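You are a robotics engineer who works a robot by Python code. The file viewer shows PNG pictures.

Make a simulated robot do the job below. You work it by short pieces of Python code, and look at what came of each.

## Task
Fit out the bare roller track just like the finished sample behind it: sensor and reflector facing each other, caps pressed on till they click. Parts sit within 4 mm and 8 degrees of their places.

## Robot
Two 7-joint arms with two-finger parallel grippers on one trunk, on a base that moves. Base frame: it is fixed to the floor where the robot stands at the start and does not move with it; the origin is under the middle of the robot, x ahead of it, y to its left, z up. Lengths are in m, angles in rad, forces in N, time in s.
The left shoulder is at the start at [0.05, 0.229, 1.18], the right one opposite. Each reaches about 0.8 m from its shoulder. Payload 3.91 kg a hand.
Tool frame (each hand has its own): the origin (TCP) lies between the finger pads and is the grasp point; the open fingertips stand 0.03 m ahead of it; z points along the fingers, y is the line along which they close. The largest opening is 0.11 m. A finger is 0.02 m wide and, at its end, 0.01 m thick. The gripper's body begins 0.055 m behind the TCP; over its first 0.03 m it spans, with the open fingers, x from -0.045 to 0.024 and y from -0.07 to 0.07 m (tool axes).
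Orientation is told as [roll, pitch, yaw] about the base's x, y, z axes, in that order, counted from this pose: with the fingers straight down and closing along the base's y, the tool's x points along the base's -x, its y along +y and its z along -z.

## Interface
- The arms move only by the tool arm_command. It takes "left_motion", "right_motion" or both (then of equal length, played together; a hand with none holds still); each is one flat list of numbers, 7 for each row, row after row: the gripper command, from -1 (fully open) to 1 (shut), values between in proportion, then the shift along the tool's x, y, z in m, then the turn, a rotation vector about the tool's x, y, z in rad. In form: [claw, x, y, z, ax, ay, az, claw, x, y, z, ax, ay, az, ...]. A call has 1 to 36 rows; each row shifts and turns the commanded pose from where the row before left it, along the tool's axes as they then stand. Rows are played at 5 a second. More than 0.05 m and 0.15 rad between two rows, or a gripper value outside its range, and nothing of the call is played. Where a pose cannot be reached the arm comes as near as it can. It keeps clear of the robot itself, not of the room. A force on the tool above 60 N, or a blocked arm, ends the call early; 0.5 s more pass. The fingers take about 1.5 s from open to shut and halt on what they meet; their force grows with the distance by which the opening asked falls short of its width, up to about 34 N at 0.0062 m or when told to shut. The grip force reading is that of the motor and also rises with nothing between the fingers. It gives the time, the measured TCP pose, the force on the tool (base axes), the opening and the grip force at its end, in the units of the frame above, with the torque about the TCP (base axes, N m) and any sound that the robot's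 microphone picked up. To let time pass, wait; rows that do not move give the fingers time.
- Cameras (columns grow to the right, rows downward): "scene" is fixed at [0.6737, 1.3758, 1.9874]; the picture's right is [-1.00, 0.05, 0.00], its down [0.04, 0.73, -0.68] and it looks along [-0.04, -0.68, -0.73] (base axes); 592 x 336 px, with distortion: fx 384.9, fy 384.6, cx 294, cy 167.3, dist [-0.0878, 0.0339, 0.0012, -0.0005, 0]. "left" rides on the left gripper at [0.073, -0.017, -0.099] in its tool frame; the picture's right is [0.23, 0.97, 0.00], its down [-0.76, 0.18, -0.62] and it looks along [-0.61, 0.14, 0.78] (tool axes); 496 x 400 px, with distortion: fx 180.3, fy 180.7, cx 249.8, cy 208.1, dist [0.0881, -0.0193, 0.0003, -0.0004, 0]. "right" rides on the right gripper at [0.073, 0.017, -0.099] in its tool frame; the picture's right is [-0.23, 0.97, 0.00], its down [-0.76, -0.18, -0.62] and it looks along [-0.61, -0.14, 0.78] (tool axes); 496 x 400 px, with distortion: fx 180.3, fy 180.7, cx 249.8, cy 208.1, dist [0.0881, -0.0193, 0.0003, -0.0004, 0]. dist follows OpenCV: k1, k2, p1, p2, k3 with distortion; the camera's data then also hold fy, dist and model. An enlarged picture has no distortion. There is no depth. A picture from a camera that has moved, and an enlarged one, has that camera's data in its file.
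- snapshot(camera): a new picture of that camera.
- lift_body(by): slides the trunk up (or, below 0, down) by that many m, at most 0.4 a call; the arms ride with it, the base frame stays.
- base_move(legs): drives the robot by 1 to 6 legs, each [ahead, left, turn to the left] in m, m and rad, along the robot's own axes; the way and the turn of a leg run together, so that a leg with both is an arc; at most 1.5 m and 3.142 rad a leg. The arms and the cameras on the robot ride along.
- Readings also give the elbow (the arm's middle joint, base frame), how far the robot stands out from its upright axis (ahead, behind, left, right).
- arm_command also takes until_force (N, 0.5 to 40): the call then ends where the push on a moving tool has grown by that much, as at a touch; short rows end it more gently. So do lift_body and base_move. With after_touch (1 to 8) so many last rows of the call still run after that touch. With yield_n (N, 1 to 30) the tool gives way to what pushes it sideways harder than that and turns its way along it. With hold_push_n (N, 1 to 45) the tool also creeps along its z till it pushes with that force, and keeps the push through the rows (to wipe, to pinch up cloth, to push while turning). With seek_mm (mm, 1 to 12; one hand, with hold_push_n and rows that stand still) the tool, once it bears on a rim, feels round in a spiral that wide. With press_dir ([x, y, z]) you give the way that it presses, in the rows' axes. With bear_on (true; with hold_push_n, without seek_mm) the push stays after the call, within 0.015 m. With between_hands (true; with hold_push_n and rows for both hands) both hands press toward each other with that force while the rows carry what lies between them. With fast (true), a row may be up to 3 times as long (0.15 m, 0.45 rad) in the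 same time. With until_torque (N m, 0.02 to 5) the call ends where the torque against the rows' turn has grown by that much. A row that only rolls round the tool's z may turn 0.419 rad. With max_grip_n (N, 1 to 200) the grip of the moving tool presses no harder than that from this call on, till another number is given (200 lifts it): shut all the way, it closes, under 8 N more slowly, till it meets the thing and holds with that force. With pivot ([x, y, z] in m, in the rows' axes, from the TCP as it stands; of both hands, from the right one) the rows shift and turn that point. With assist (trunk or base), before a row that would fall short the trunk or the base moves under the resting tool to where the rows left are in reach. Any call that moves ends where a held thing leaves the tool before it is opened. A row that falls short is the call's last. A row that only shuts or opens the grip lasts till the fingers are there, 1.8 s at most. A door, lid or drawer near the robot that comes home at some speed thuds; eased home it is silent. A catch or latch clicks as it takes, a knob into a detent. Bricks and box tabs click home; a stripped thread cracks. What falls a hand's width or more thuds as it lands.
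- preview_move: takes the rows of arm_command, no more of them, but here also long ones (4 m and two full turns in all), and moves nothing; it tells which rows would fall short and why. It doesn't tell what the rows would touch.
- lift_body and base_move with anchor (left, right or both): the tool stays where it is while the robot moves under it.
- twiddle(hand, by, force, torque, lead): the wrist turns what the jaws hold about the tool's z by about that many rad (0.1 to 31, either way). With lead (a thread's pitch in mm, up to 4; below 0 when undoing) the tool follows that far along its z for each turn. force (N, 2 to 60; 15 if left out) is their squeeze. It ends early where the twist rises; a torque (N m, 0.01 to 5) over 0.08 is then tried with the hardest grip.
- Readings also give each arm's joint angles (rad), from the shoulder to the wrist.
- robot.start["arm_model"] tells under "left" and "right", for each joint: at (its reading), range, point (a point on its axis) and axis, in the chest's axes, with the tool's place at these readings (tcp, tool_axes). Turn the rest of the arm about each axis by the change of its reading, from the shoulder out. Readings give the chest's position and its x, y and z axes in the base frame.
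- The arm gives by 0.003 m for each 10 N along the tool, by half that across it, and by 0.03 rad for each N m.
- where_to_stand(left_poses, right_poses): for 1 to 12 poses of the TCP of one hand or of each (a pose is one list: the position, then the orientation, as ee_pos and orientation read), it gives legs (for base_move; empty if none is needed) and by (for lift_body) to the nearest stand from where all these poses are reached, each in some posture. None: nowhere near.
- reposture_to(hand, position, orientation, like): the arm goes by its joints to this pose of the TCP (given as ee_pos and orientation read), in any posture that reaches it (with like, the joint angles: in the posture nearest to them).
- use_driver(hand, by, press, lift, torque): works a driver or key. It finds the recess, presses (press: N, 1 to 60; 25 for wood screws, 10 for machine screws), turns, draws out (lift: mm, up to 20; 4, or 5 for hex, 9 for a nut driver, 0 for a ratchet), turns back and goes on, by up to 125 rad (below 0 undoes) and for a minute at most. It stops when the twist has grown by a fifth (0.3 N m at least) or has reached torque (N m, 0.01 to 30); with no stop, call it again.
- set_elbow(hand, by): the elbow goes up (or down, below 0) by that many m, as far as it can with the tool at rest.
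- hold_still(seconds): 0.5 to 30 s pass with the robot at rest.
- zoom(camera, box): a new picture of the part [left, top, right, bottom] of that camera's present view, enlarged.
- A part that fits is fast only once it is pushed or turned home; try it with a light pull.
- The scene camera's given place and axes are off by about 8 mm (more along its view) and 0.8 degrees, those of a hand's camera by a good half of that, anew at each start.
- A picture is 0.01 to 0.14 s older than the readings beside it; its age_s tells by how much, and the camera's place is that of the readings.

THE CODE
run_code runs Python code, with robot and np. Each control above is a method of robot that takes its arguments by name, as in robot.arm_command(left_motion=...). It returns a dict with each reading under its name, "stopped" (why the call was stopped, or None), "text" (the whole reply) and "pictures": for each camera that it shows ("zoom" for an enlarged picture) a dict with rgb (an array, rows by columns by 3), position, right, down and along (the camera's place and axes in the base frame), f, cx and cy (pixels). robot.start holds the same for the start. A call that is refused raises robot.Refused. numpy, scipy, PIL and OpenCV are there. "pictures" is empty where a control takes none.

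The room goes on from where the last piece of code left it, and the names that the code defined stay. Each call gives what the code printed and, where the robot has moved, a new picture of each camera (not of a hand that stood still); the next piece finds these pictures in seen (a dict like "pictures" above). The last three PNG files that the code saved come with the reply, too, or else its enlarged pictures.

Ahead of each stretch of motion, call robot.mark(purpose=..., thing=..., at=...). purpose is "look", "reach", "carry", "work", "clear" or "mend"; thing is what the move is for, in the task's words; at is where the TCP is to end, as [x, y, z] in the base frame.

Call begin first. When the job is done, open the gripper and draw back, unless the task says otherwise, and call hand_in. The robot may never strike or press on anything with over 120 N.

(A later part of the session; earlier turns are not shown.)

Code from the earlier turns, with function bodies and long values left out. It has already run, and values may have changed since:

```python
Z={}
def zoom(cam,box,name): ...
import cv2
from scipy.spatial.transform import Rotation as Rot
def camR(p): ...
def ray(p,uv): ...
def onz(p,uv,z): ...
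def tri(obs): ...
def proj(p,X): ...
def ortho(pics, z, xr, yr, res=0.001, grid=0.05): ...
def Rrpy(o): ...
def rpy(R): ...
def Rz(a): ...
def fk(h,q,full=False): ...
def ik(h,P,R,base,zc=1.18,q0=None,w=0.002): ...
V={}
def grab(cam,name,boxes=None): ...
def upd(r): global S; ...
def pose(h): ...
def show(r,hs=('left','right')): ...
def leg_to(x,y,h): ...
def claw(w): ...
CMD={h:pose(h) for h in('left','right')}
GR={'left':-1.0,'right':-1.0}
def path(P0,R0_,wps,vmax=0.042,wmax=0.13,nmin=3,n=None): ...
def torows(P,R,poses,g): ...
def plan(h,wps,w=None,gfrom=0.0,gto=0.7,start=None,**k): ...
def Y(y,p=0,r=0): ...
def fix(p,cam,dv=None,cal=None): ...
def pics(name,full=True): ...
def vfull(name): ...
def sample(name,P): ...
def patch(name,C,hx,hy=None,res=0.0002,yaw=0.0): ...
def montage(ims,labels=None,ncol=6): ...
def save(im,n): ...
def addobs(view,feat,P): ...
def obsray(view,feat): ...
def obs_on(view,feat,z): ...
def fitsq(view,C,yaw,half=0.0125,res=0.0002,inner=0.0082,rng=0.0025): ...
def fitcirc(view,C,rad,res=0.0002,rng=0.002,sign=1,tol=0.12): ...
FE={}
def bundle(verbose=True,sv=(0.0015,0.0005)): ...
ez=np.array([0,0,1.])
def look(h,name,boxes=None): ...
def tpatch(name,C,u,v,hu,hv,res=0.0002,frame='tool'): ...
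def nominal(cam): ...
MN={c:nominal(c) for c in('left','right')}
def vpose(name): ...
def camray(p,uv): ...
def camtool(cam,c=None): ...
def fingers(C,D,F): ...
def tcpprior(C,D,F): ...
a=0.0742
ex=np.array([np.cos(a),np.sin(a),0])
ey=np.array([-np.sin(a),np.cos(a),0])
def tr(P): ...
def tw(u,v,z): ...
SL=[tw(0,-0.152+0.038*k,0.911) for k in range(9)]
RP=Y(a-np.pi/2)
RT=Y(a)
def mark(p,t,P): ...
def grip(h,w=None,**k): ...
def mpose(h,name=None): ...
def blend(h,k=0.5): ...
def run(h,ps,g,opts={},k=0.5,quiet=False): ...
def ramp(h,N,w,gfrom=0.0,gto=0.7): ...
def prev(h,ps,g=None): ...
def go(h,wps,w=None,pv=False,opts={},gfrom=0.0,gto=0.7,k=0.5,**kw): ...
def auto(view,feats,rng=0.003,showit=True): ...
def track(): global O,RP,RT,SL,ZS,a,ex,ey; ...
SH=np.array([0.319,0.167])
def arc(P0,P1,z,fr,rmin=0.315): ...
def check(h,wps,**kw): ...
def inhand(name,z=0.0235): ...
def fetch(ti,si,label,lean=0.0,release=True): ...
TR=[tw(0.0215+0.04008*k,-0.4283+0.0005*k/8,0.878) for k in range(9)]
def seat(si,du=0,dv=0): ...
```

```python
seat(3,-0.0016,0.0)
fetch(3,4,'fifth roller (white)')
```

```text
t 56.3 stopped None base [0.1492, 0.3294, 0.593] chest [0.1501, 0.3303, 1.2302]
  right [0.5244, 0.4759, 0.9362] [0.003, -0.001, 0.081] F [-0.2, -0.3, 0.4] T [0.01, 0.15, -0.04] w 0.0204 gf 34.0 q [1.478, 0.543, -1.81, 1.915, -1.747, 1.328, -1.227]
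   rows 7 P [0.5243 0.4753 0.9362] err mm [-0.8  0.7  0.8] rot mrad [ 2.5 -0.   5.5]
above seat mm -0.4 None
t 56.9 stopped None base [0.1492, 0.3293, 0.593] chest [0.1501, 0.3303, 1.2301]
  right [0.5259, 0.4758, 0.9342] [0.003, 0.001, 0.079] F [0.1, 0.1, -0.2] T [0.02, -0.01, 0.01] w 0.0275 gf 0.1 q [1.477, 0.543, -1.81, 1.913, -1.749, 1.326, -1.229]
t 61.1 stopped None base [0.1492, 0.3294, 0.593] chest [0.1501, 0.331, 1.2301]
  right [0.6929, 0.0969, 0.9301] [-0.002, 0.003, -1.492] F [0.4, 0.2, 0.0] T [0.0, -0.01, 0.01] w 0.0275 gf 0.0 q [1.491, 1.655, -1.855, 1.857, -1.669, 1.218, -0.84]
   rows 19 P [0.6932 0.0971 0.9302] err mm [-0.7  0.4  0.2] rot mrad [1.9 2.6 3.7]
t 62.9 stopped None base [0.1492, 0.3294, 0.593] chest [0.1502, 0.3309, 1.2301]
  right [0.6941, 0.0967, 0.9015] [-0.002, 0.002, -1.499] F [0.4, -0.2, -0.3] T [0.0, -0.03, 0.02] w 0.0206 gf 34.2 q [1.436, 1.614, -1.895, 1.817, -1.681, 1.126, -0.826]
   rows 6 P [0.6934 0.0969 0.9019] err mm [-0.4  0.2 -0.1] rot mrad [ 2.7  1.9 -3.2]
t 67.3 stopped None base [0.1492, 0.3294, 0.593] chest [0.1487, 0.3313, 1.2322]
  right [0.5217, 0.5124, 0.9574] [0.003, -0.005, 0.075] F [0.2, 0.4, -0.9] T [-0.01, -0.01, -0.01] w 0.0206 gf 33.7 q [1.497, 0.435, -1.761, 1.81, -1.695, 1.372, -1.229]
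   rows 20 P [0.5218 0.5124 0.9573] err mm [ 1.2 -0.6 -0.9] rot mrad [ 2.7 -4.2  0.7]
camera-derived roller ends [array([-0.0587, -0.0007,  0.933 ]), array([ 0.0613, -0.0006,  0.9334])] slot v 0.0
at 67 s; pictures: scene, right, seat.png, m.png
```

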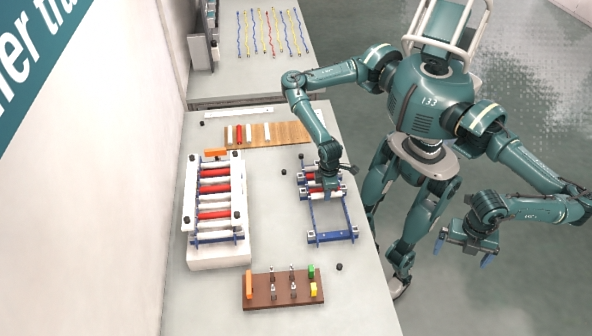

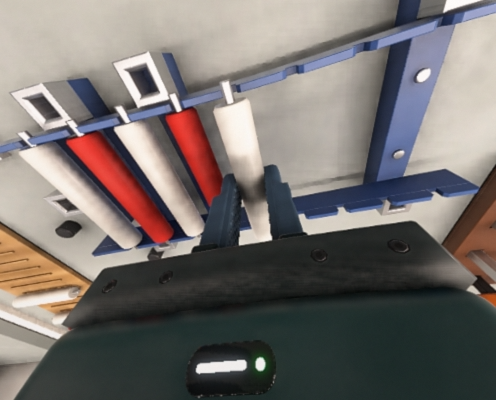

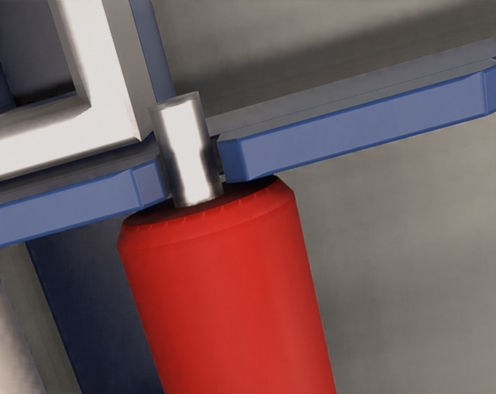

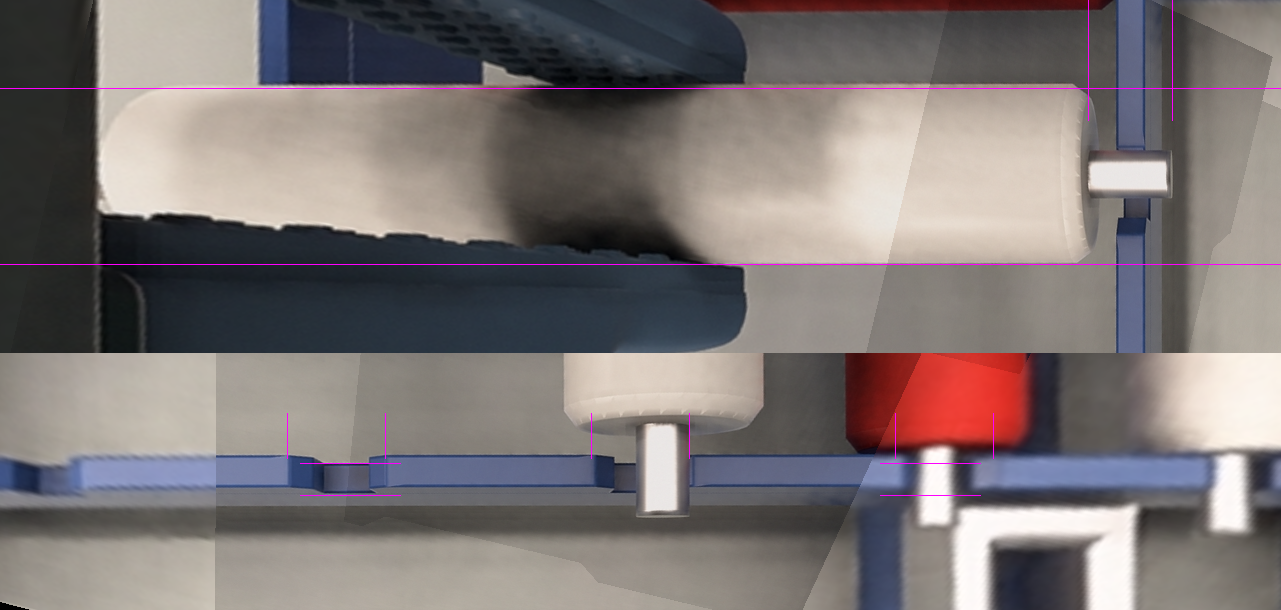

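```python
seat(4,0.0004,0.0)
fetch(4,5,'sixth roller (white)')
```

```text
t 68.9 stopped None base [0.1492, 0.3293, 0.593] chest [0.1486, 0.3311, 1.2323]
  right [0.5214, 0.5135, 0.9342] [-0.005, 0.003, 0.076] F [1.5, 0.6, 3.3] T [-0.02, 0.12, 0.0] w 0.0206 gf 34.2 q [1.461, 0.421, -1.785, 1.782, -1.724, 1.346, -1.236]
   rows 7 P [0.5209 0.5121 0.9354] err mm [ 0.1 -0.7 -0. ] rot mrad [-5.8  1.9  1. ]
above seat mm -0.8 None
t 69.5 stopped None base [0.1492, 0.3294, 0.593] chest [0.1486, 0.3313, 1.2322]
  right [0.5202, 0.5119, 0.9328] [-0.005, 0.003, 0.076] F [-0.2, -0.2, -0.4] T [-0.03, -0.01, 0.0] w 0.0277 gf 0.1 q [1.457, 0.422, -1.787, 1.784, -1.728, 1.342, -1.236]
t 73.8 stopped None base [0.1492, 0.3293, 0.593] chest [0.1486, 0.3312, 1.2321]
  right [0.7336, 0.0983, 0.9295] [0.0, 0.002, -1.496] F [0.0, 0.1, -1.0] T [0.01, 0.02, 0.01] w 0.0277 gf 0.0 q [1.375, 1.552, -1.735, 1.686, -1.616, 1.213, -0.911]
   rows 19 P [0.7332 0.0983 0.9295] err mm [-0.7 -1.4 -0.5] rot mrad [ 1.8  0.4 -0.1]
t 75.6 stopped None base [0.1492, 0.3294, 0.593] chest [0.1487, 0.3313, 1.2321]
  right [0.7334, 0.1001, 0.9021] [0.002, 0.002, -1.496] F [0.8, -0.3, 0.9] T [0.03, -0.04, 0.0] w 0.0206 gf 33.5 q [1.323, 1.515, -1.763, 1.649, -1.623, 1.131, -0.906]
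   rows 6 P [0.7332 0.0999 0.9026] err mm [-0.6  0.2  0.6] rot mrad [ 2.4 -2.5  0.4]
t 80.2 stopped None base [0.1492, 0.3294, 0.593] chest [0.1505, 0.3313, 1.2299]
  right [0.5199, 0.5529, 0.9551] [-0.003, 0.001, 0.071] F [0.1, 0.2, -1.6] T [-0.03, 0.02, 0.07] w 0.0205 gf 33.8 q [1.438, 0.318, -1.674, 1.655, -1.707, 1.442, -1.267]
   rows 21 P [0.5197 0.5526 0.9552] err mm [ 2.   1.6 -3. ] rot mrad [-3.8  1.  -4.1]
camera-derived roller ends [array([-0.0582,  0.0393,  0.9314]), array([0.0618, 0.0387, 0.9312])] slot v 0.038000000000000006
at 80 s; pictures: scene, right, seat.png, m.png
```

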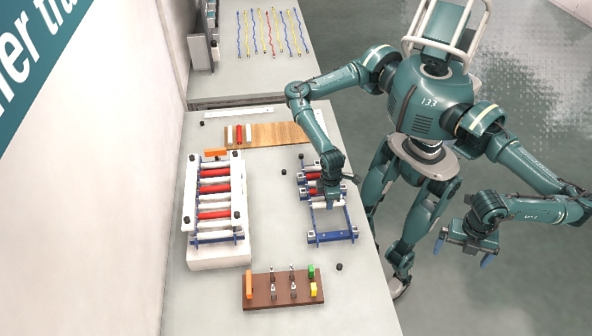

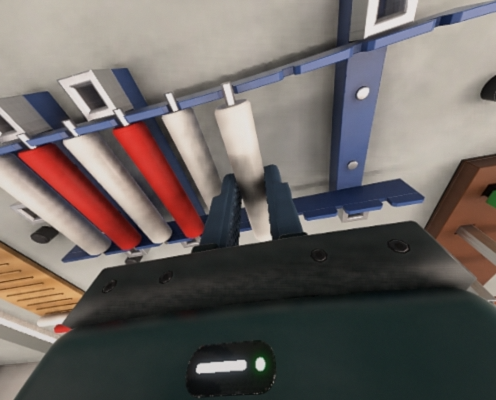

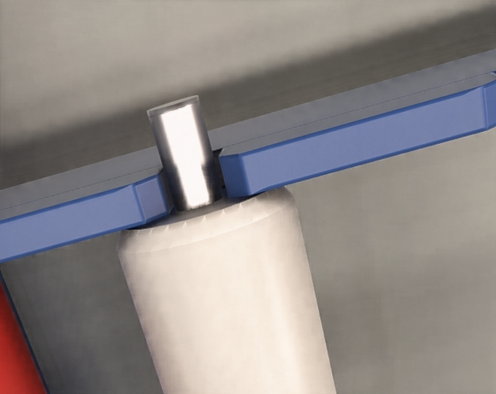

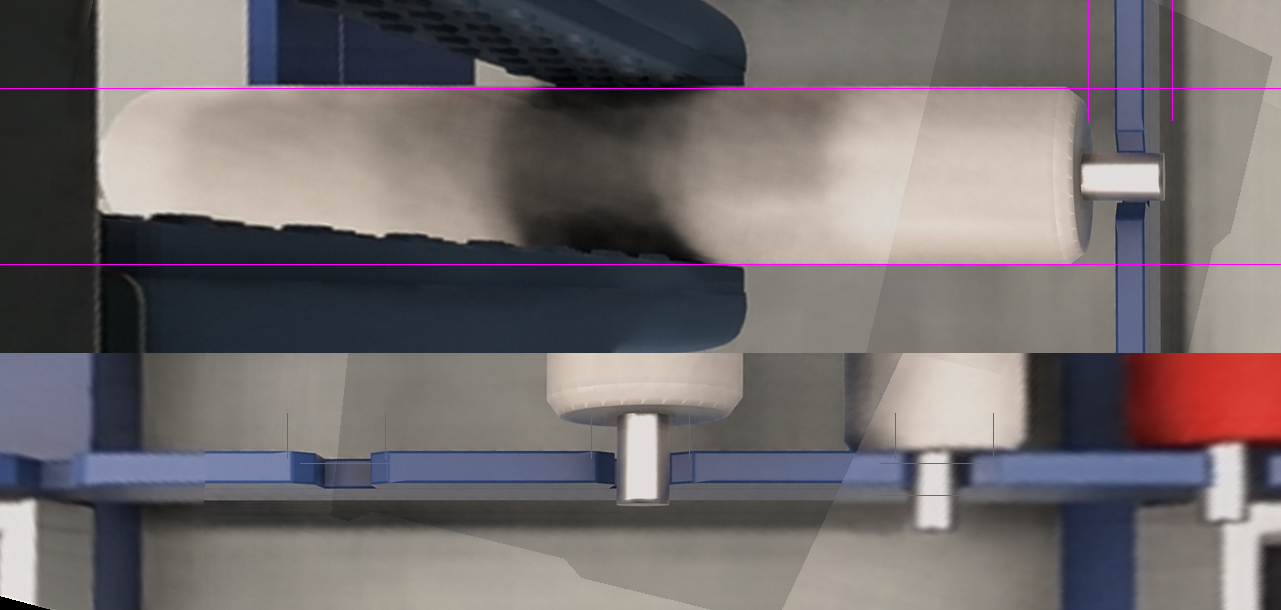

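```python
def seat(si,du=0,dv=0):
    h='right';C=CMD[h][0];tgt=C-du*ex-dv*ey;tgt[2]=SL[si][2]+0.024-0.0004
    mid=tgt.copy();mid[2]=C[2]-0.003
    r=go(h,[(mid,RT),(tgt,RT)],vmax=0.005,opts={'until_force':5})
    z=CMD[h][0][2]-0.024-SL[si][2];print('above seat mm',round(z*1000,1),r['stopped'])
    look(h,'Rs%d'%si,[[190,60,290,140]]);save(V['Rs%d'%si]['tiles'][0]['rgb'],'seat')
    if z>0.002: raise RuntimeError('not seated')
seat(5,0.0012,0.0015)
fetch(7,6,'seventh roller (red)')
```

```text
t 81.7 stopped None base [0.1492, 0.3293, 0.593] chest [0.1503, 0.3312, 1.23]
  right [0.519, 0.5508, 0.9361] [-0.003, 0.001, 0.071] F [0.4, 0.2, 3.5] T [-0.03, 0.04, 0.0] w 0.0205 gf 34.1 q [1.407, 0.316, -1.696, 1.646, -1.738, 1.412, -1.267]
   rows 7 P [0.5185 0.5507 0.9365] err mm [0.9 0.6 0.7] rot mrad [-3.6  1.1 -4.1]
above seat mm -0.1 None
t 82.3 stopped None base [0.1492, 0.3294, 0.593] chest [0.1504, 0.3313, 1.2299]
  right [0.5188, 0.5514, 0.934] [-0.004, 0.001, 0.079] F [0.5, -0.7, 0.7] T [-0.03, -0.03, -0.02] w 0.0284 gf 0.0 q [1.407, 0.316, -1.698, 1.644, -1.74, 1.41, -1.274]
t 87.0 stopped None base [0.1492, 0.3293, 0.593] chest [0.1499, 0.3303, 1.2332]
  right [0.8538, 0.1101, 0.9298] [-0.002, 0.004, -1.487] F [-0.3, 0.0, 0.3] T [0.01, 0.0, -0.01] w 0.0284 gf 0.0 q [1.314, 1.187, -1.59, 1.025, -1.515, 1.3, -1.229]
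   rows 21 P [0.8541 0.1102 0.9296] err mm [ 0.4  1.3 -0.4] rot mrad [3.3 1.5 7.9]
t 88.7 stopped None base [0.1492, 0.3294, 0.593] chest [0.15, 0.3303, 1.2333]
  right [0.8542, 0.11, 0.9021] [0.009, -0.001, -1.497] F [1.2, 1.6, -0.9] T [-0.02, -0.02, 0.0] w 0.0202 gf 33.7 q [1.253, 1.164, -1.595, 0.997, -1.503, 1.229, -1.23]
   rows 6 P [0.8535 0.1099 0.9017] err mm [-0.2  1.  -0.3] rot mrad [ 1.3 -7.8 -0.8]
t 93.6 stopped None base [0.1492, 0.3294, 0.593] chest [0.1492, 0.331, 1.2358]
  right [0.5164, 0.5888, 0.9578] [0.001, -0.001, 0.072] F [-0.9, -0.5, 0.1] T [-0.03, -0.01, 0.0] w 0.0202 gf 33.7 q [1.421, 0.206, -1.656, 1.506, -1.714, 1.445, -1.306]
   rows 22 P [0.5162 0.5882 0.9572] err mm [ 1.3 -0.6 -1. ] rot mrad [ 1.9 -0.9 -3. ]
camera-derived roller ends [array([-0.0589,  0.0749,  0.9326]), array([0.0611, 0.0745, 0.9327])] slot v 0.07599999999999998
at 94 s; pictures: scene, right, seat.png, m.png
```

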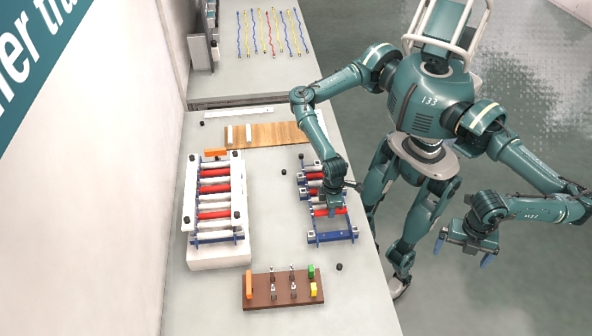

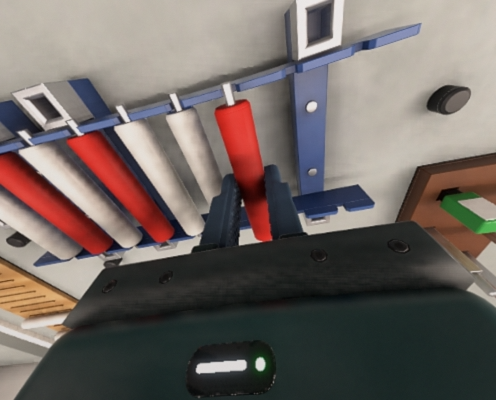

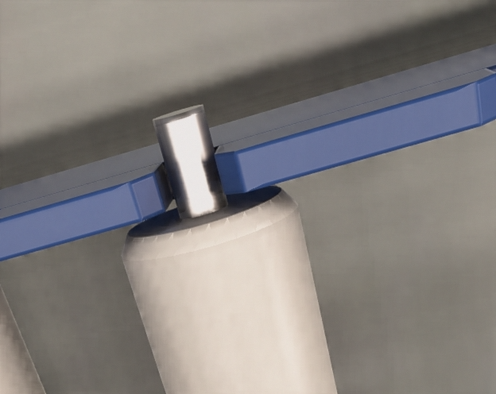

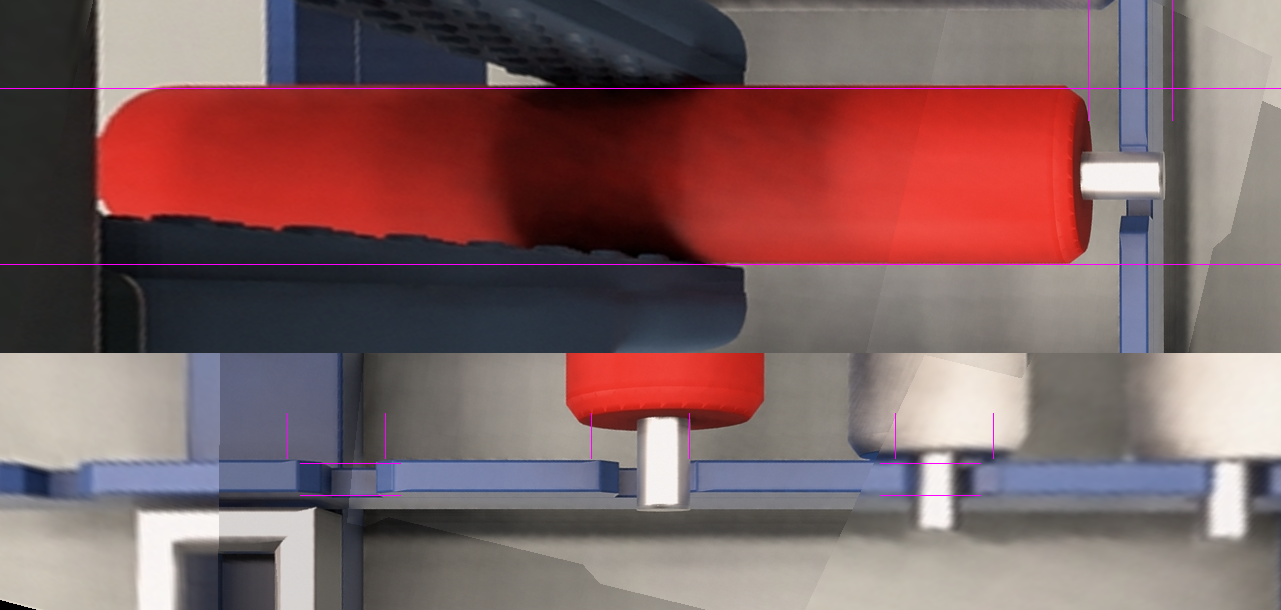

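```python
look('right','R8')
seat(6,0.0017,-0.0003)
fetch(6,7,'eighth roller (white)')
```

```text
t 95.2 stopped None base [0.1492, 0.3293, 0.593] chest [0.1491, 0.331, 1.2358]
  right [0.5144, 0.5896, 0.9362] [0.001, 0.0, 0.072] F [0.1, 0.0, -0.8] T [-0.01, 0.03, 0.0] w 0.0202 gf 34.1 q [1.386, 0.195, -1.681, 1.485, -1.742, 1.41, -1.309]
   rows 7 P [0.5142 0.5889 0.9362] err mm [0.3 0.2 0.4] rot mrad [ 1.1 -0.6 -2.7]
above seat mm -0.2 None
t 95.7 stopped None base [0.1492, 0.3294, 0.593] chest [0.1491, 0.331, 1.2358]
  right [0.5146, 0.5897, 0.9361] [-0.007, 0.002, 0.07] F [0.0, 0.0, 0.3] T [0.01, -0.01, 0.0] w 0.0275 gf 0.1 q [1.386, 0.19, -1.681, 1.477, -1.737, 1.419, -1.312]
t 100.4 stopped None base [0.1492, 0.3293, 0.593] chest [0.1497, 0.3311, 1.2329]
  right [0.815, 0.1056, 0.9296] [0.001, -0.002, -1.492] F [0.2, 1.5, -0.5] T [-0.04, -0.01, 0.0] w 0.0275 gf 0.1 q [1.306, 1.326, -1.604, 1.286, -1.552, 1.274, -1.1]
   rows 21 P [0.8151 0.1052 0.9298] err mm [ 1.4 -0.7 -0.2] rot mrad [-1.2  0.1  4.6]
t 102.3 stopped None base [0.1492, 0.3294, 0.593] chest [0.1505, 0.3306, 1.2339]
  right [0.8145, 0.1077, 0.904] [0.002, -0.001, -1.499] F [0.8, -0.5, 2.1] T [-0.02, 0.03, 0.01] w 0.0207 gf 34.5 q [1.29, 1.295, -1.672, 1.25, -1.527, 1.194, -1.098]
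   rows 6 P [0.814  0.1069 0.9042] err mm [0.3 1.1 2.2] rot mrad [-0.6 -1.4 -3.1]
t 107.1 stopped None base [0.1492, 0.3294, 0.593] chest [0.1491, 0.3301, 1.2331]
  right [0.5102, 0.6287, 0.9568] [0.002, 0.007, 0.071] F [0.5, 0.1, -0.2] T [0.02, -0.01, 0.04] w 0.0207 gf 34.1 q [1.431, 0.08, -1.66, 1.33, -1.677, 1.438, -1.363]
   rows 22 P [0.511  0.6272 0.9579] err mm [-1.1  0.4 -0.3] rot mrad [ 0.9  8.1 -2.5]
camera-derived roller ends [array([-0.0606,  0.113 ,  0.9355]), array([0.0594, 0.1128, 0.9344])] slot v 0.11400000000000002
at 107 s; pictures: scene, right, seat.png, m.png
```

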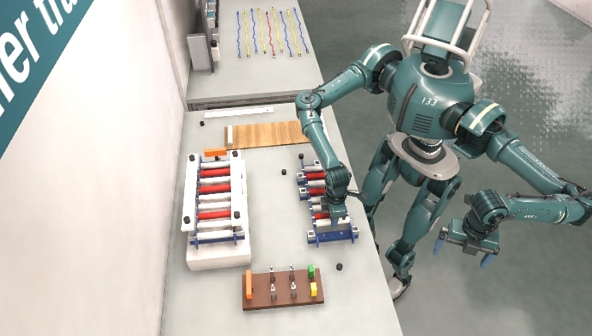

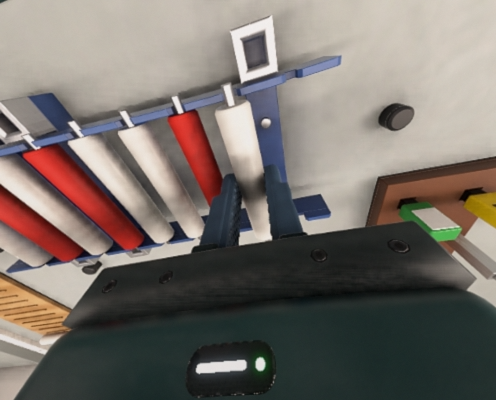

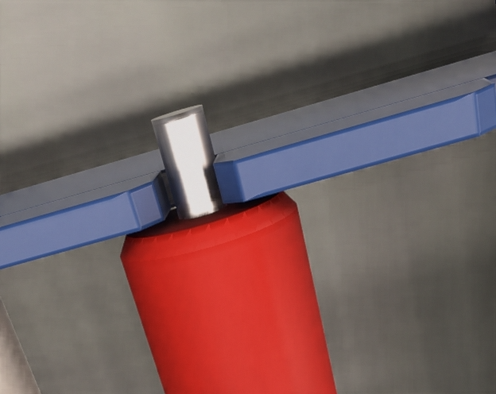

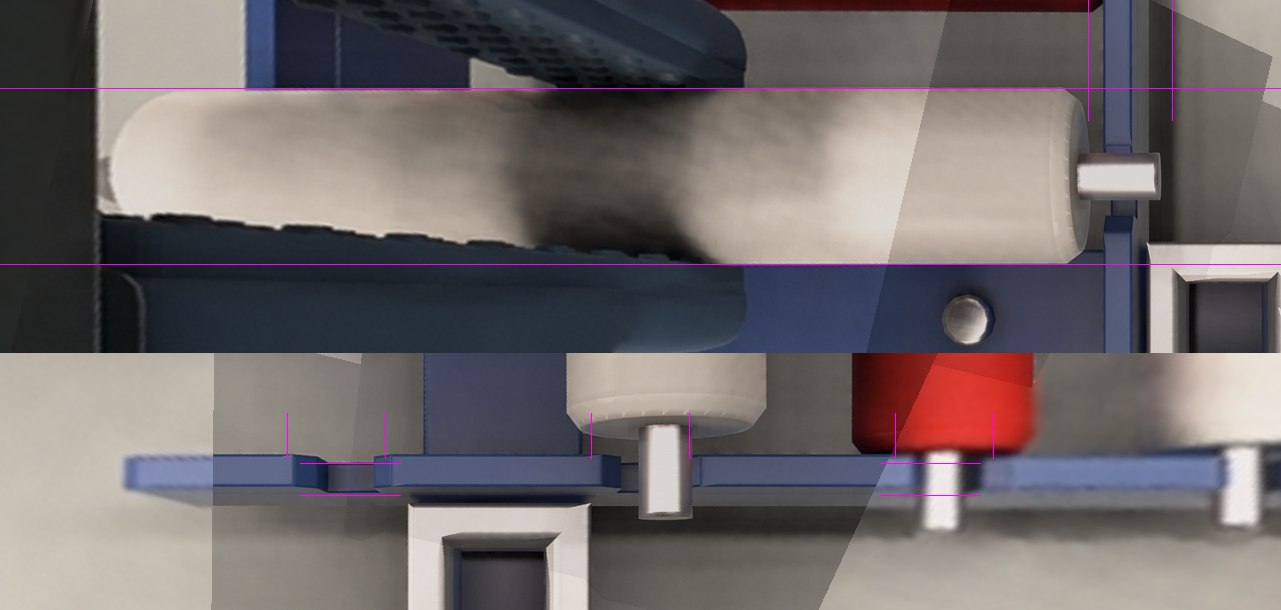

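```python
look('right','R9',[[x,y,x+124,y+100] for y in (0,85,160) for x in (186,279,372)])
SL[7][2]+=0.0018
seat(7,-0.0001,0.0004)
fetch(8,8,'ninth roller (white)')
```

```text
t 108.7 stopped None base [0.1492, 0.3294, 0.593] chest [0.1491, 0.3301, 1.2331]
  right [0.5111, 0.6277, 0.9382] [-0.006, -0.003, 0.074] F [0.9, 0.7, 0.7] T [0.02, -0.03, -0.05] w 0.0207 gf 34.5 q [1.403, 0.066, -1.684, 1.3, -1.7, 1.415, -1.368]
   rows 7 P [0.5115 0.6268 0.9376] err mm [-0.2  0.3 -0. ] rot mrad [-6.2 -2.1 -0.5]
above seat mm -0.4 None
t 109.5 stopped None base [0.1492, 0.3294, 0.593] chest [0.1491, 0.3301, 1.2331]
  right [0.5111, 0.6277, 0.9382] [-0.006, -0.003, 0.074] F [-0.1, 0.3, -0.3] T [0.02, 0.03, -0.02] w 0.0276 gf 0.0 q [1.403, 0.066, -1.684, 1.3, -1.702, 1.414, -1.368]
t 114.4 stopped None base [0.1492, 0.3294, 0.593] chest [0.1491, 0.3301, 1.2332]
  right [0.8947, 0.113, 0.9291] [0.002, 0.001, -1.495] F [0.1, 1.7, -0.7] T [0.0, 0.02, 0.0] w 0.0276 gf 0.0 q [1.309, 1.002, -1.539, 0.67, -1.508, 1.34, -1.395]
   rows 22 P [0.8947 0.113  0.9295] err mm [ 1.   1.1 -0.5] rot mrad [ 1.3 -2.   0.7]
t 116.4 stopped None base [0.1492, 0.3294, 0.593] chest [0.1492, 0.3301, 1.2332]
  right [0.8939, 0.1126, 0.9023] [0.002, 0.001, -1.495] F [0.1, 0.4, -0.2] T [0.0, 0.0, -0.01] w 0.0204 gf 33.7 q [1.251, 0.956, -1.531, 0.592, -1.487, 1.292, -1.433]
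   rows 6 P [0.8937 0.1126 0.9025] err mm [0.  0.7 0.5] rot mrad [ 1.7 -2.4  0.9]
t 121.7 stopped None base [0.1492, 0.3294, 0.593] chest [0.1503, 0.3302, 1.2322]
  right [0.5103, 0.6647, 0.9581] [0.0, 0.005, 0.078] F [-0.1, -1.2, -1.1] T [0.03, 0.01, -0.04] w 0.0204 gf 33.8 q [1.433, -0.056, -1.658, 1.119, -1.656, 1.44, -1.44]
   rows 24 P [0.5096 0.6638 0.9581] err mm [ 0.3 -0.9 -0.1] rot mrad [-0.8  5.1  2.1]
camera-derived roller ends [array([-0.0607,  0.1502,  0.9344]), array([0.0593, 0.1503, 0.9338])] slot v 0.152
at 122 s; pictures: scene, right, seat.png, m.png
```

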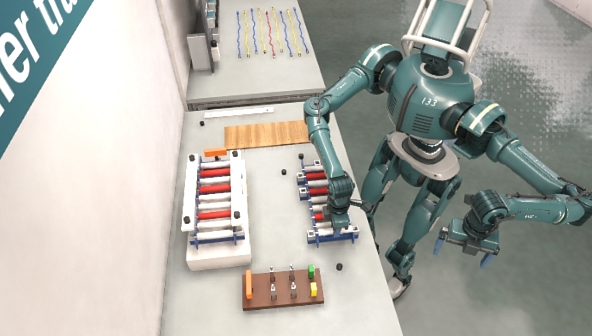

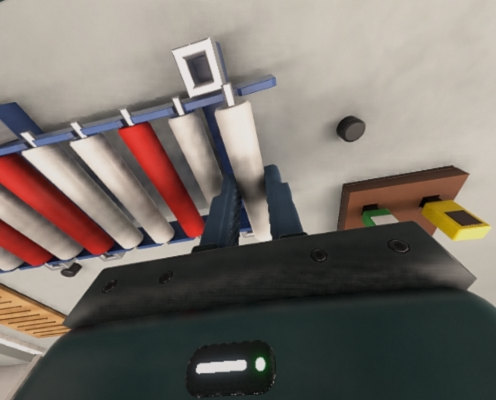

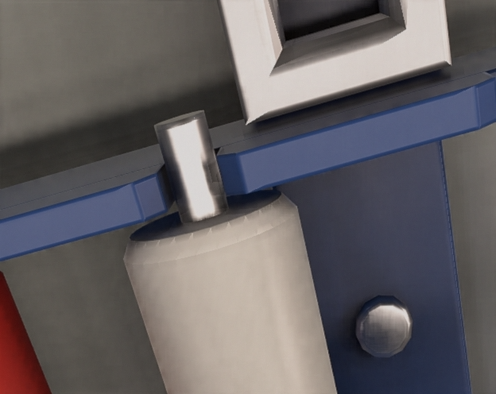

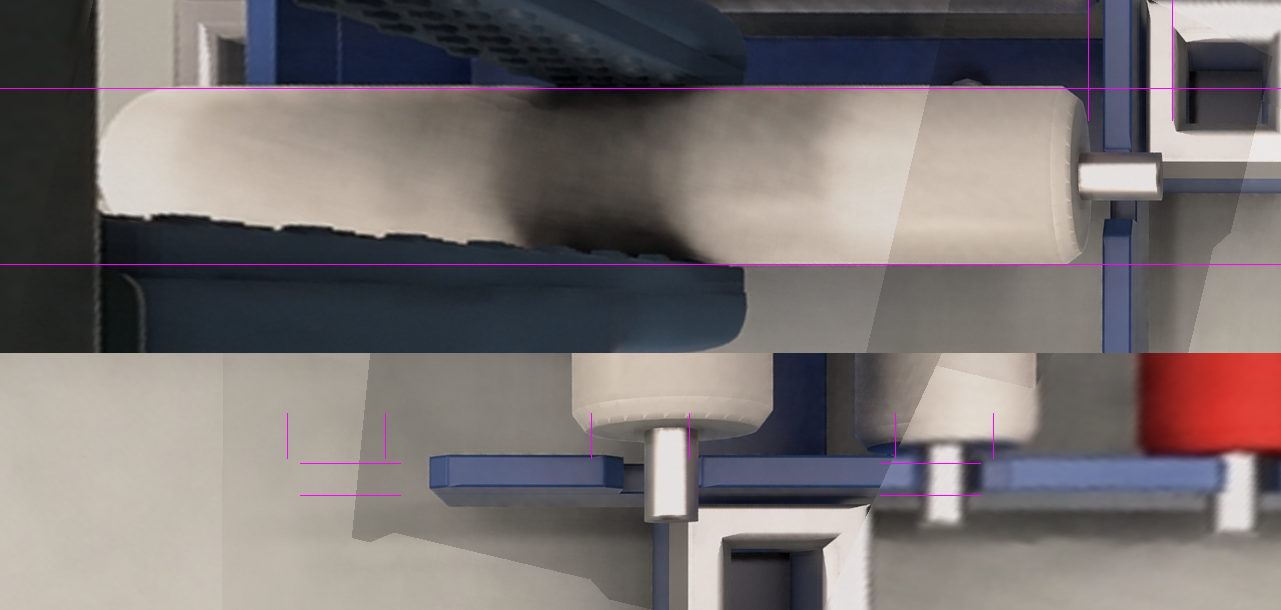

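```python
look('right','R10',[[x,y,x+124,y+100] for y in (0,85,160) for x in (150,279,372)])
seat(8,-0.0004,0.0)
mark('clear','ninth roller',CMD['right'][0]+0.04*ez)
grip('right',0.028)
MN.update({c:nominal(c) for c in('left','right')});print(MN['right'][0],nominal('left')[0])
auto('R8',['N3','b3','b4'],showit=False);auto('R9',['N3','b4'],showit=False);auto('R10',['N3'],showit=False);auto('Rh1',['N1'],showit=False);auto('Rh2',['N2'],showit=False);auto('Rh3',['N2'],showit=False)
ims=[];names=['R2','R10','L0','L2','S']
for n in names:
    im,w=patch(n,[0.66,0.83,0.88],0.18,0.1,res=0.0008,yaw=a);ims.append(im)
save(montage(ims,names,5),'m');print(ims[0].shape)
```

```text
t 123.3 stopped None base [0.1492, 0.3293, 0.593] chest [0.1503, 0.33, 1.2322]
  right [0.5098, 0.6644, 0.9359] [0.0, -0.002, 0.077] F [-0.1, 0.0, 3.7] T [-0.04, 0.1, -0.01] w 0.0204 gf 34.7 q [1.4, -0.066, -1.681, 1.091, -1.679, 1.407, -1.452]
   rows 7 P [0.5101 0.6643 0.9359] err mm [0.3 0.1 0.1] rot mrad [-0.1 -1.3  2.7]
above seat mm -0.4 None
t 124.0 stopped None base [0.1492, 0.3293, 0.593] chest [0.1503, 0.3301, 1.2322]
  right [0.5104, 0.6641, 0.9356] [-0.002, 0.0, 0.077] F [-0.1, -0.9, -0.5] T [-0.05, -0.02, 0.03] w 0.0275 gf 0.0 q [1.398, -0.066, -1.682, 1.089, -1.681, 1.405, -1.452]
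[ 0.0733  0.0166 -0.0987] [ 0.0733 -0.0166 -0.0987]
R8 N3 [-0.54 -0.89  0.  ]
R8 b3 [ 0.27 -0.85  0.  ]
R8 b4 [ 0.13 -0.85  0.  ]
R9 N3 [ 0.55 -0.66  0.  ]
R9 b4 [ 1.49 -0.78  0.  ]
R10 N3 [ 0.6  -1.26  0.  ]
Rh1 N1 [ 0.58 -2.36  0.  ]
Rh2 N2 [ 0.17 -0.89  0.  ]
Rh3 N2 [ 0.75 -1.95  0.  ]
(451, 251, 3)
at 124 s; pictures: scene, right, seat.png, m.png
```

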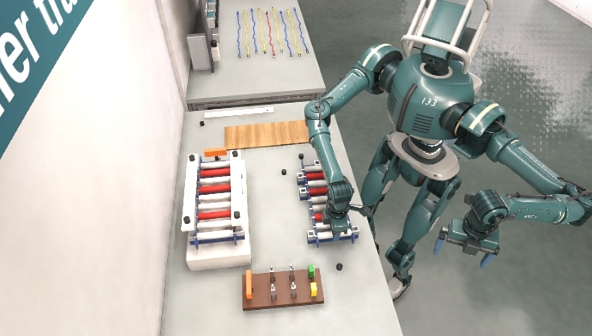

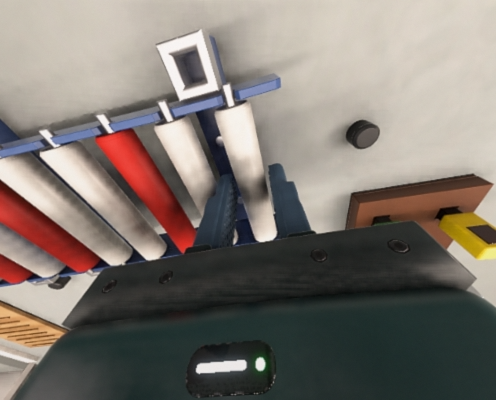

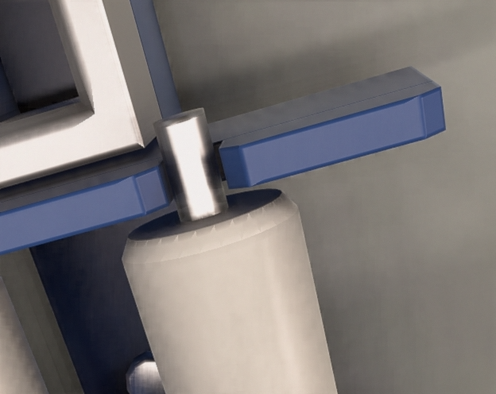

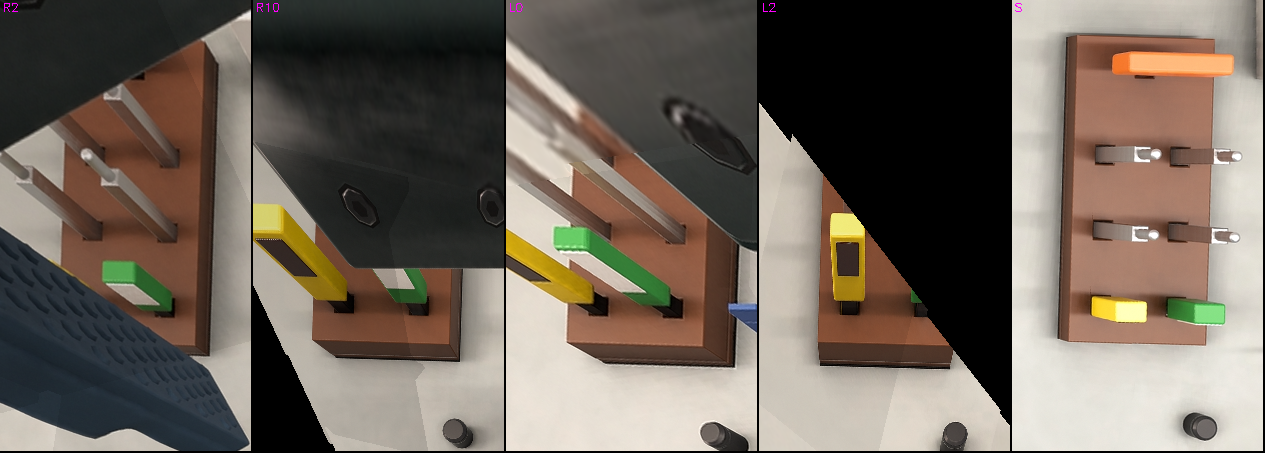

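```python
bundle(False);track()
k1=w(1206-4*253,345);k2=w(1069-4*253,340);k3=w(1215-4*253,39);print(k1,k2,k3)
ims=[];lab=[];WC={}
for f,C,ns in(('k1',k1,('R2','R8','R9','R10','L0','L2','S')),('k2',k2,('R9','R10','L0','L2','S')),('k3',k3,('R2','S'))):
    for n in ns:
        im,w_=patch(n,[C[0],C[1],0.88],0.0135,res=0.00015,yaw=a);ims.append(cv2.convertScaleAbs(im,alpha=1.5));lab.append(n+f);WC[(n,f)]=w_
save(montage(ims,lab,7),'m')
```

```text
track [0.521  0.5133 0.    ] 0.07447165155019096 0.9041019062295332 max res 0.00017576335741253946
[0.5684 0.7678 0.88  ] [0.5642 0.8774 0.88  ] [0.813  0.7789 0.88  ]
at 124 s; pictures: m.png
```

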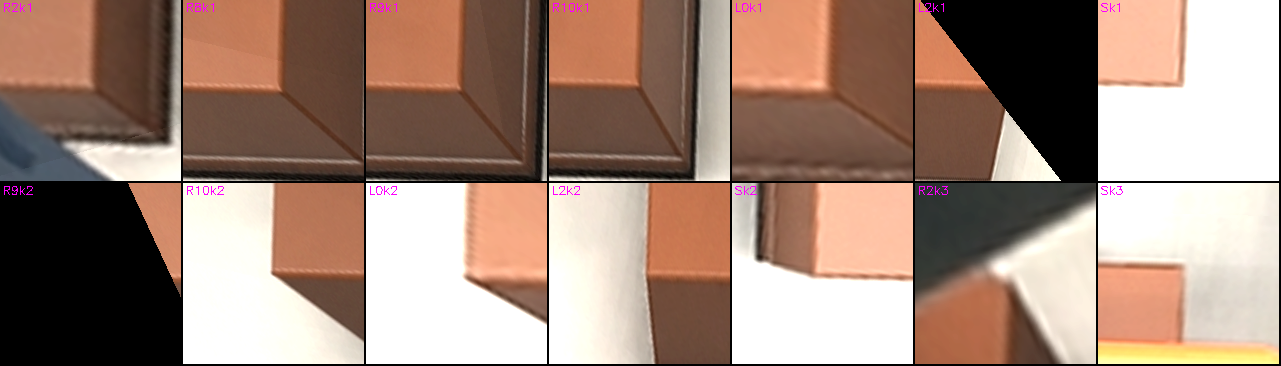

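```python
for (n,f),uv in {('R2','k1'):(97,89),('R8','k1'):(99,91),('R9','k1'):(95,91),('R10','k1'):(91,87),('L0','k1'):(102,94),('S','k1'):(86,86),('R10','k2'):(89,90),('L0','k2'):(100,96),('L2','k2'):(98,96),('S','k2'):(83,94)}.items():
    addobs(n,f,WC[(n,f)](*uv))
bundle();track()
print(tr(FE['k1']),tr(FE['k2']))
V['S']['tiles']+= [Z['s_near']]
kc=(FE['k1']+FE['k2'])/2
im,w=patch('S',kc+0.122*ex,0.13,0.075,res=0.00025,yaw=a)
im2,w2=patch('R2',kc+0.122*ex,0.13,0.075,res=0.00025,yaw=a)
save(montage([im,im2],None,2),'m');print(im.shape,tr(w(0,0)))
```

```text
left [ 4.8  3.1 -0.4  5.   4.3 -2.9] sd [1.8 1.4 1.1 0.3 0.8 1. ]
right [-4.2 -6.2  2.2 -0.6  0.   0.9] sd [1.5 1.3 0.9 0.3 0.8 1. ]
scene [ 8.6 -7.3  5.5  3.8 -5.2  0.9] sd [3.  2.5 2.3 3.8 4.8 3.9]
L0 [ 0.   0.6  0.2 -0.2  0.5  0.5]
L1 [ 1.1  0.1  0.9 -2.8  1.3  1.1]
L2 [ 0.6  0.1  0.3 -0.9  0.7  0.9]
R0 [ 0.1 -0.4  0.7  0.3  0.6  0.3]
R1 [-0.1  0.8 -0.3 -0.5 -0.1 -0.3]
R10 [-0.   0.4  1.3 -0.3  0.2 -0.1]
R2 [-0.5 -0.2  0.1  0.6 -0.3  0.2]
R3 [ 0.3  0.7 -0.9 -0.2  0.  -0.8]
R6 [ 0.2 -0.7 -0.2  0.9 -0.2  0.5]
R8 [-0.7 -0.4  0.3  0.5  0.2  0.5]
R9 [ 0.2 -0.5 -1.1 -0.5 -0.1 -1.2]
Rh1 [-0.1  1.1 -0.3 -0.1  1.2 -0.2]
Rh2 [-0.2  0.3  0.2  0.2 -0.  -0.1]
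Rh3 [ 0.   0.3  0.3 -0.2  0.4 -1.2]
E [0.535  0.324  0.9043] sd [0.5 0.3 1.3]
N1 [0.4561 0.3752 0.9044] sd [0.4 0.2 1.3]
N2 [0.4505 0.4509 0.9044] sd [0.4 0.3 1.3]
N3 [0.4362 0.6403 0.9044] sd [0.5 0.3 1.3]
b1 [0.5607 0.3829 0.886 ] sd [0.6 0.4 1.4]
b2 [0.5009 0.3784 0.8861] sd [0.5 0.3 1.4]
b3 [0.5408 0.648  0.8862] sd [0.7 0.5 1.5]
b4 [0.4811 0.6435 0.8863] sd [0.6 0.4 1.4]
h1 [0.4783 0.2354 0.8673] sd [0.4 0.3 1.3]
h2 [ 0.4981 -0.03    0.8672] sd [0.5 0.4 1.3]
h3 [ 0.7315 -0.0697  0.8672] sd [0.9 0.6 1.3]
h4 [ 0.9977 -0.051   0.8672] sd [1.4 1.5 1.3]
k1 [0.569  0.7678 0.8791] sd [0.8 0.5 1.4]
k2 [0.5641 0.8776 0.8794] sd [0.9 0.8 1.5]
t1 [0.5452 0.1606 0.8666] sd [0.4 0.4 1.3]
t2 [0.5565 0.0114 0.8666] sd [0.4 0.4 1.3]
rms mm 0.1875063096726601 worst [(('S', 'N1'), np.float64(0.72)), (('S', 'N2'), np.float64(0.49)), (('S', 'k2'), np.float64(0.46)), (('S', 'h1'), np.float64(0.45)), (('S', 'N3'), np.float64(0.42))]
track [0.5209 0.5133 0.    ] 0.07464498607159525 0.9043477005144807 max res 0.00019083071613346103
[0.067  0.2502 0.8791] [0.0702 0.3601 0.8794]
(1041, 601, 3) [0.3206 0.3801 0.8792]
at 124 s; pictures: m.png
```

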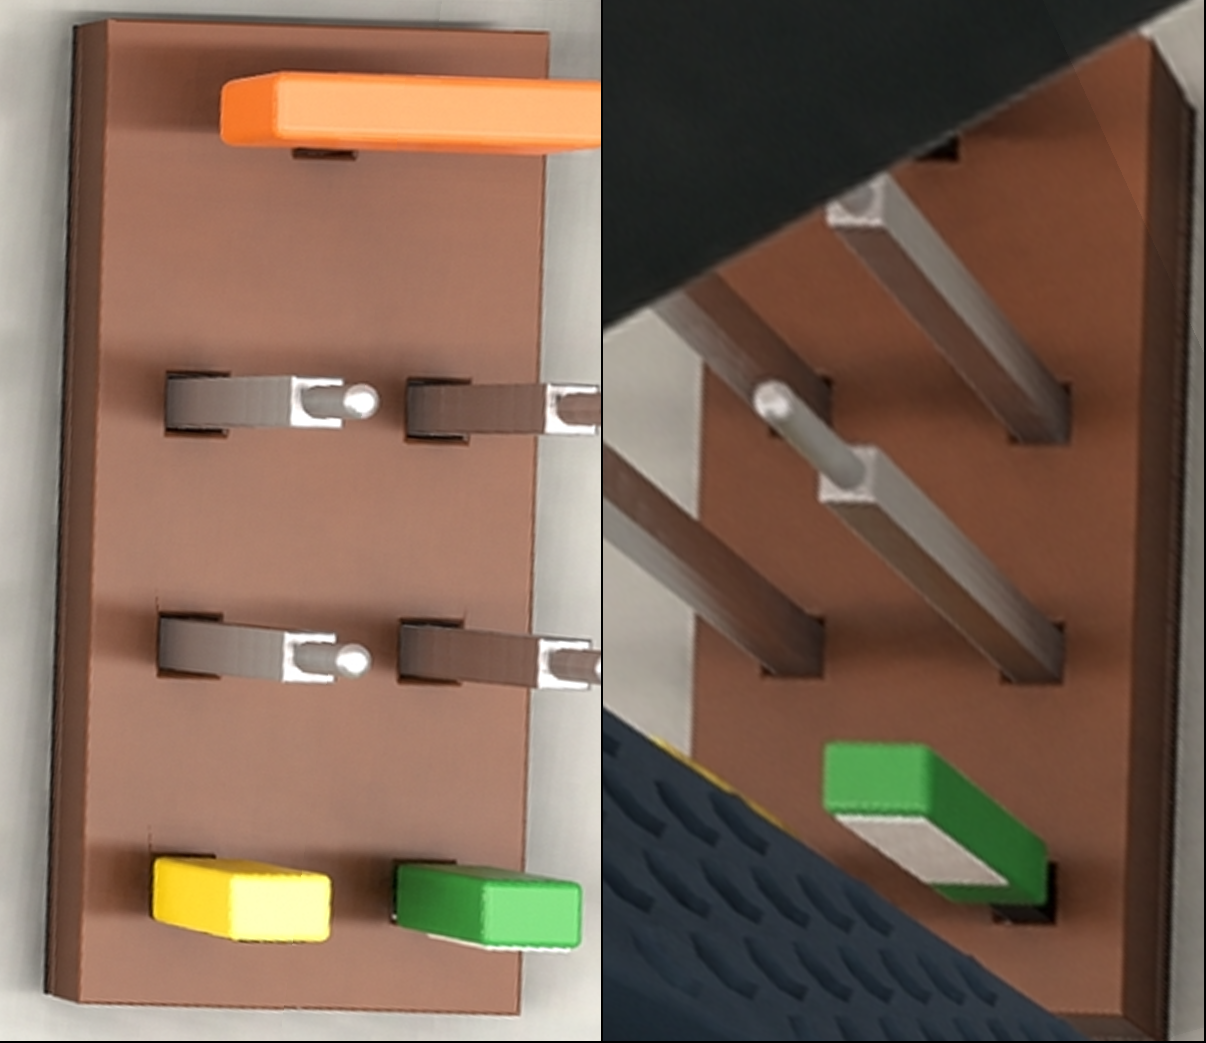

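```python
def tri2(items):
    A=np.zeros((3,3));b=np.zeros(3);rs=[]
    for n,P in items:
        o=vfull(n)['position'];d=(P-o)/np.linalg.norm(P-o);M=np.eye(3)-np.outer(d,d);A+=M;b+=M@o;rs.append((o,M))
    x=np.linalg.solve(A,b);return x,[round(float(np.linalg.norm(M@(x-o)))*1000,1) for o,M in rs]
BH={k:w(*uv) for k,uv in dict(green=(425,892),yellow=(185,888),p1=(430,651),p2=(190,645),p3=(437,410),p4=(197,403),stop=(324,130)).items()}
print(BH)
print('p1 top',tri2([('S',w(564,663)),('R2',w(245,474))]))
print('p1 pin',tri2([('S',w(352+255,664)),('R2',w(171,401))]))
print('p3 top',tri2([('S',w(571,408)),('R2',w(254,199))]))
print('green top',tri2([('S',w(531,914)),('R2',w(272,778))]))
ab=0.0455;bx=Rz(ab)[:,0];by=Rz(ab)[:,1]
ims=[]
for n in('L2','R10','L0'):
    im,wl=tpatch(n,[*(BH['yellow']-0.008*bx)[:2],0.91],-by,-ez,0.03,0.04,res=0.0002,frame='world')
    for z in np.arange(0.88,0.951,0.01):
        r_=int(round((0.95-z)/0.0002));cv2.line(im,(0,r_),(25,r_),(255,0,255),1);cv2.putText(im,'%.2f'%z,(0,r_-2),0,0.35,(255,0,255))
    ims.append(im)
save(montage(ims,None,3),'m')
im,w3=patch('S',[BH['stop'][0],BH['stop'][1],0.93],0.02,0.08,res=0.0002,yaw=ab);save(im,'m2')
```

```text
{'green': array([0.5978, 0.7937, 0.8792]), 'yellow': array([0.5943, 0.8536, 0.8792]), 'p1': array([0.658 , 0.7969, 0.8792]), 'p2': array([0.655 , 0.8569, 0.8792]), 'p3': array([0.7182, 0.7997, 0.8792]), 'p4': array([0.7155, 0.8596, 0.8792]), 'stop': array([0.7859, 0.8331, 0.8792])}
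p1 top (array([0.6578, 0.7969, 0.9401]), [0.5, 0.5])
p1 pin (array([0.6585, 0.7975, 0.9595]), [0.5, 0.5])
p3 top (array([0.7179, 0.7997, 0.9397]), [0.6, 0.6])
green top (array([0.5976, 0.7944, 0.9297]), [0.2, 0.2])
at 124 s; pictures: m.png, m2.png
```

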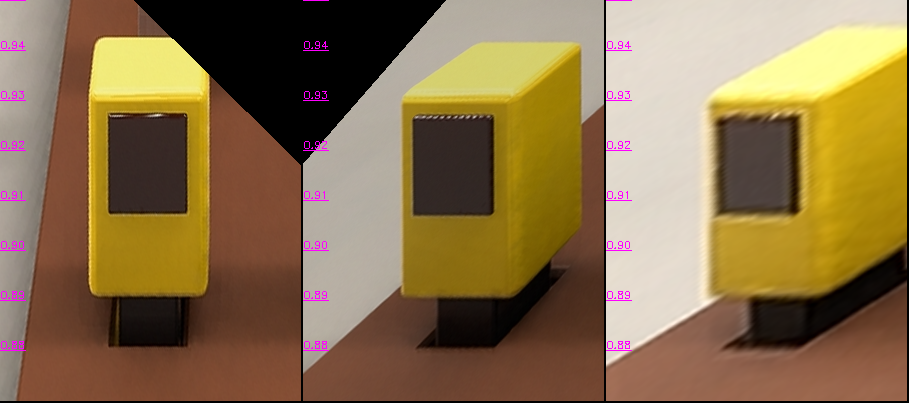

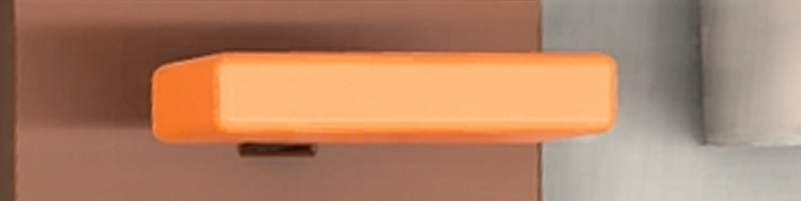

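```python
SK={'E':tw(0,-0.19,ZS),'N1':tw(-0.075,-0.133,ZS),'N2':tw(-0.075,-0.057,ZS),'N3':tw(-0.075,0.133,ZS),'F1':tw(0.075,-0.133,ZS),'F2':tw(0.075,-0.057,ZS),'F3':tw(0.075,0.133,ZS)}
base=(0.0554,0.6205,-0.45);seed=np.array([1.45,0.8,-1.55,1.6,1.55,-1.5,0.9])
def at(P,z): return np.array([P[0],P[1],z])
for nm,P,y in [('stop',at(BH['stop'],0.945),ab-1.571),('stop',at(BH['stop'],1.03),ab-1.571),('p4',at(BH['p4'],0.945),ab),('green',at(BH['green'],0.935),ab),('E',at(SK['E'],0.965),a-3.14),('E',at(SK['E'],1.02),a-3.14),('F1',at(SK['F1'],0.965),a),('N1',at(SK['N1'],0.965),a),('N2',at(SK['N2'],0.955),a-3.14),('N3',at(SK['N3'],0.965),a),('N3',at(SK['N3'],1.02),a),('c3',[0.5,0.77,0.893],a)]:
    q,e=ik('left',P,Y(y),base,1.232,q0=seed);print(nm,P[2],np.round(q,2),round(e,4))
for nm,P,y in [('rail1',[0.488,0.103,0.89],a-1.571),('rail1',[0.446,0.508,1.0],a-1.571)]:
    q,e=ik('right',P,Y(y),base,1.232);print(nm,np.round(q,2),round(e,4))
C=CMD['right'][0]
wpR=[(C+0.04*ez,RT),([0.56,0.55,1.06],Y(-0.05)),([0.65,0.27,1.11],Y(-0.41))]
go('right',wpR,w=0.05,gfrom=0.3,gto=0.9,pv=True)
```

```text
stop 0.945 [ 1.37  0.79 -1.53  0.6   1.57 -1.4  -1.26] 0.0002
stop 1.03 [ 1.54  0.84 -1.54  0.7   1.55 -1.56 -1.22] 0.0001
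p4 0.945 [ 1.35  1.13 -1.57  1.19  1.56 -1.35  0.56] 0.0
green 0.935 [ 1.33  1.28 -1.63  1.79  1.44 -1.31  1.02] 0.0
E 0.965 [ 1.44 -0.19 -1.62  0.65  1.51 -1.45 -1.77] 0.0002
E 1.02 [ 1.53 -0.17 -1.57  0.7   1.54 -1.54 -1.75] 0.0002
F1 0.965 [ 1.44 -0.01 -1.58  0.69  1.49 -1.46  1.23] 0.0001
N1 0.965 [ 1.4   0.07 -1.59  1.32  1.42 -1.5   1.78] 0.0
N2 0.955 [ 1.46  0.31 -1.71  1.65  1.45 -1.41 -1.25] 0.0001
N3 0.965 [ 1.32  0.94 -1.59  2.25  1.32 -1.49  1.85] 0.0
N3 1.02 [ 1.47  0.95 -1.54  2.29  1.49 -1.57  1.86] 0.0
c3 0.893 [ 1.21  1.32 -1.71  2.11  1.23 -1.21  1.38] 0.0
rail1 [ 1.33  0.43 -1.65  0.7  -1.58  1.29 -1.81] 0.0001
rail1 [ 1.51  0.06 -1.64  1.56 -1.63  1.5  -0.59] 0.0
15 rows: every row is in reach
at 124 s; pictures: scene
```

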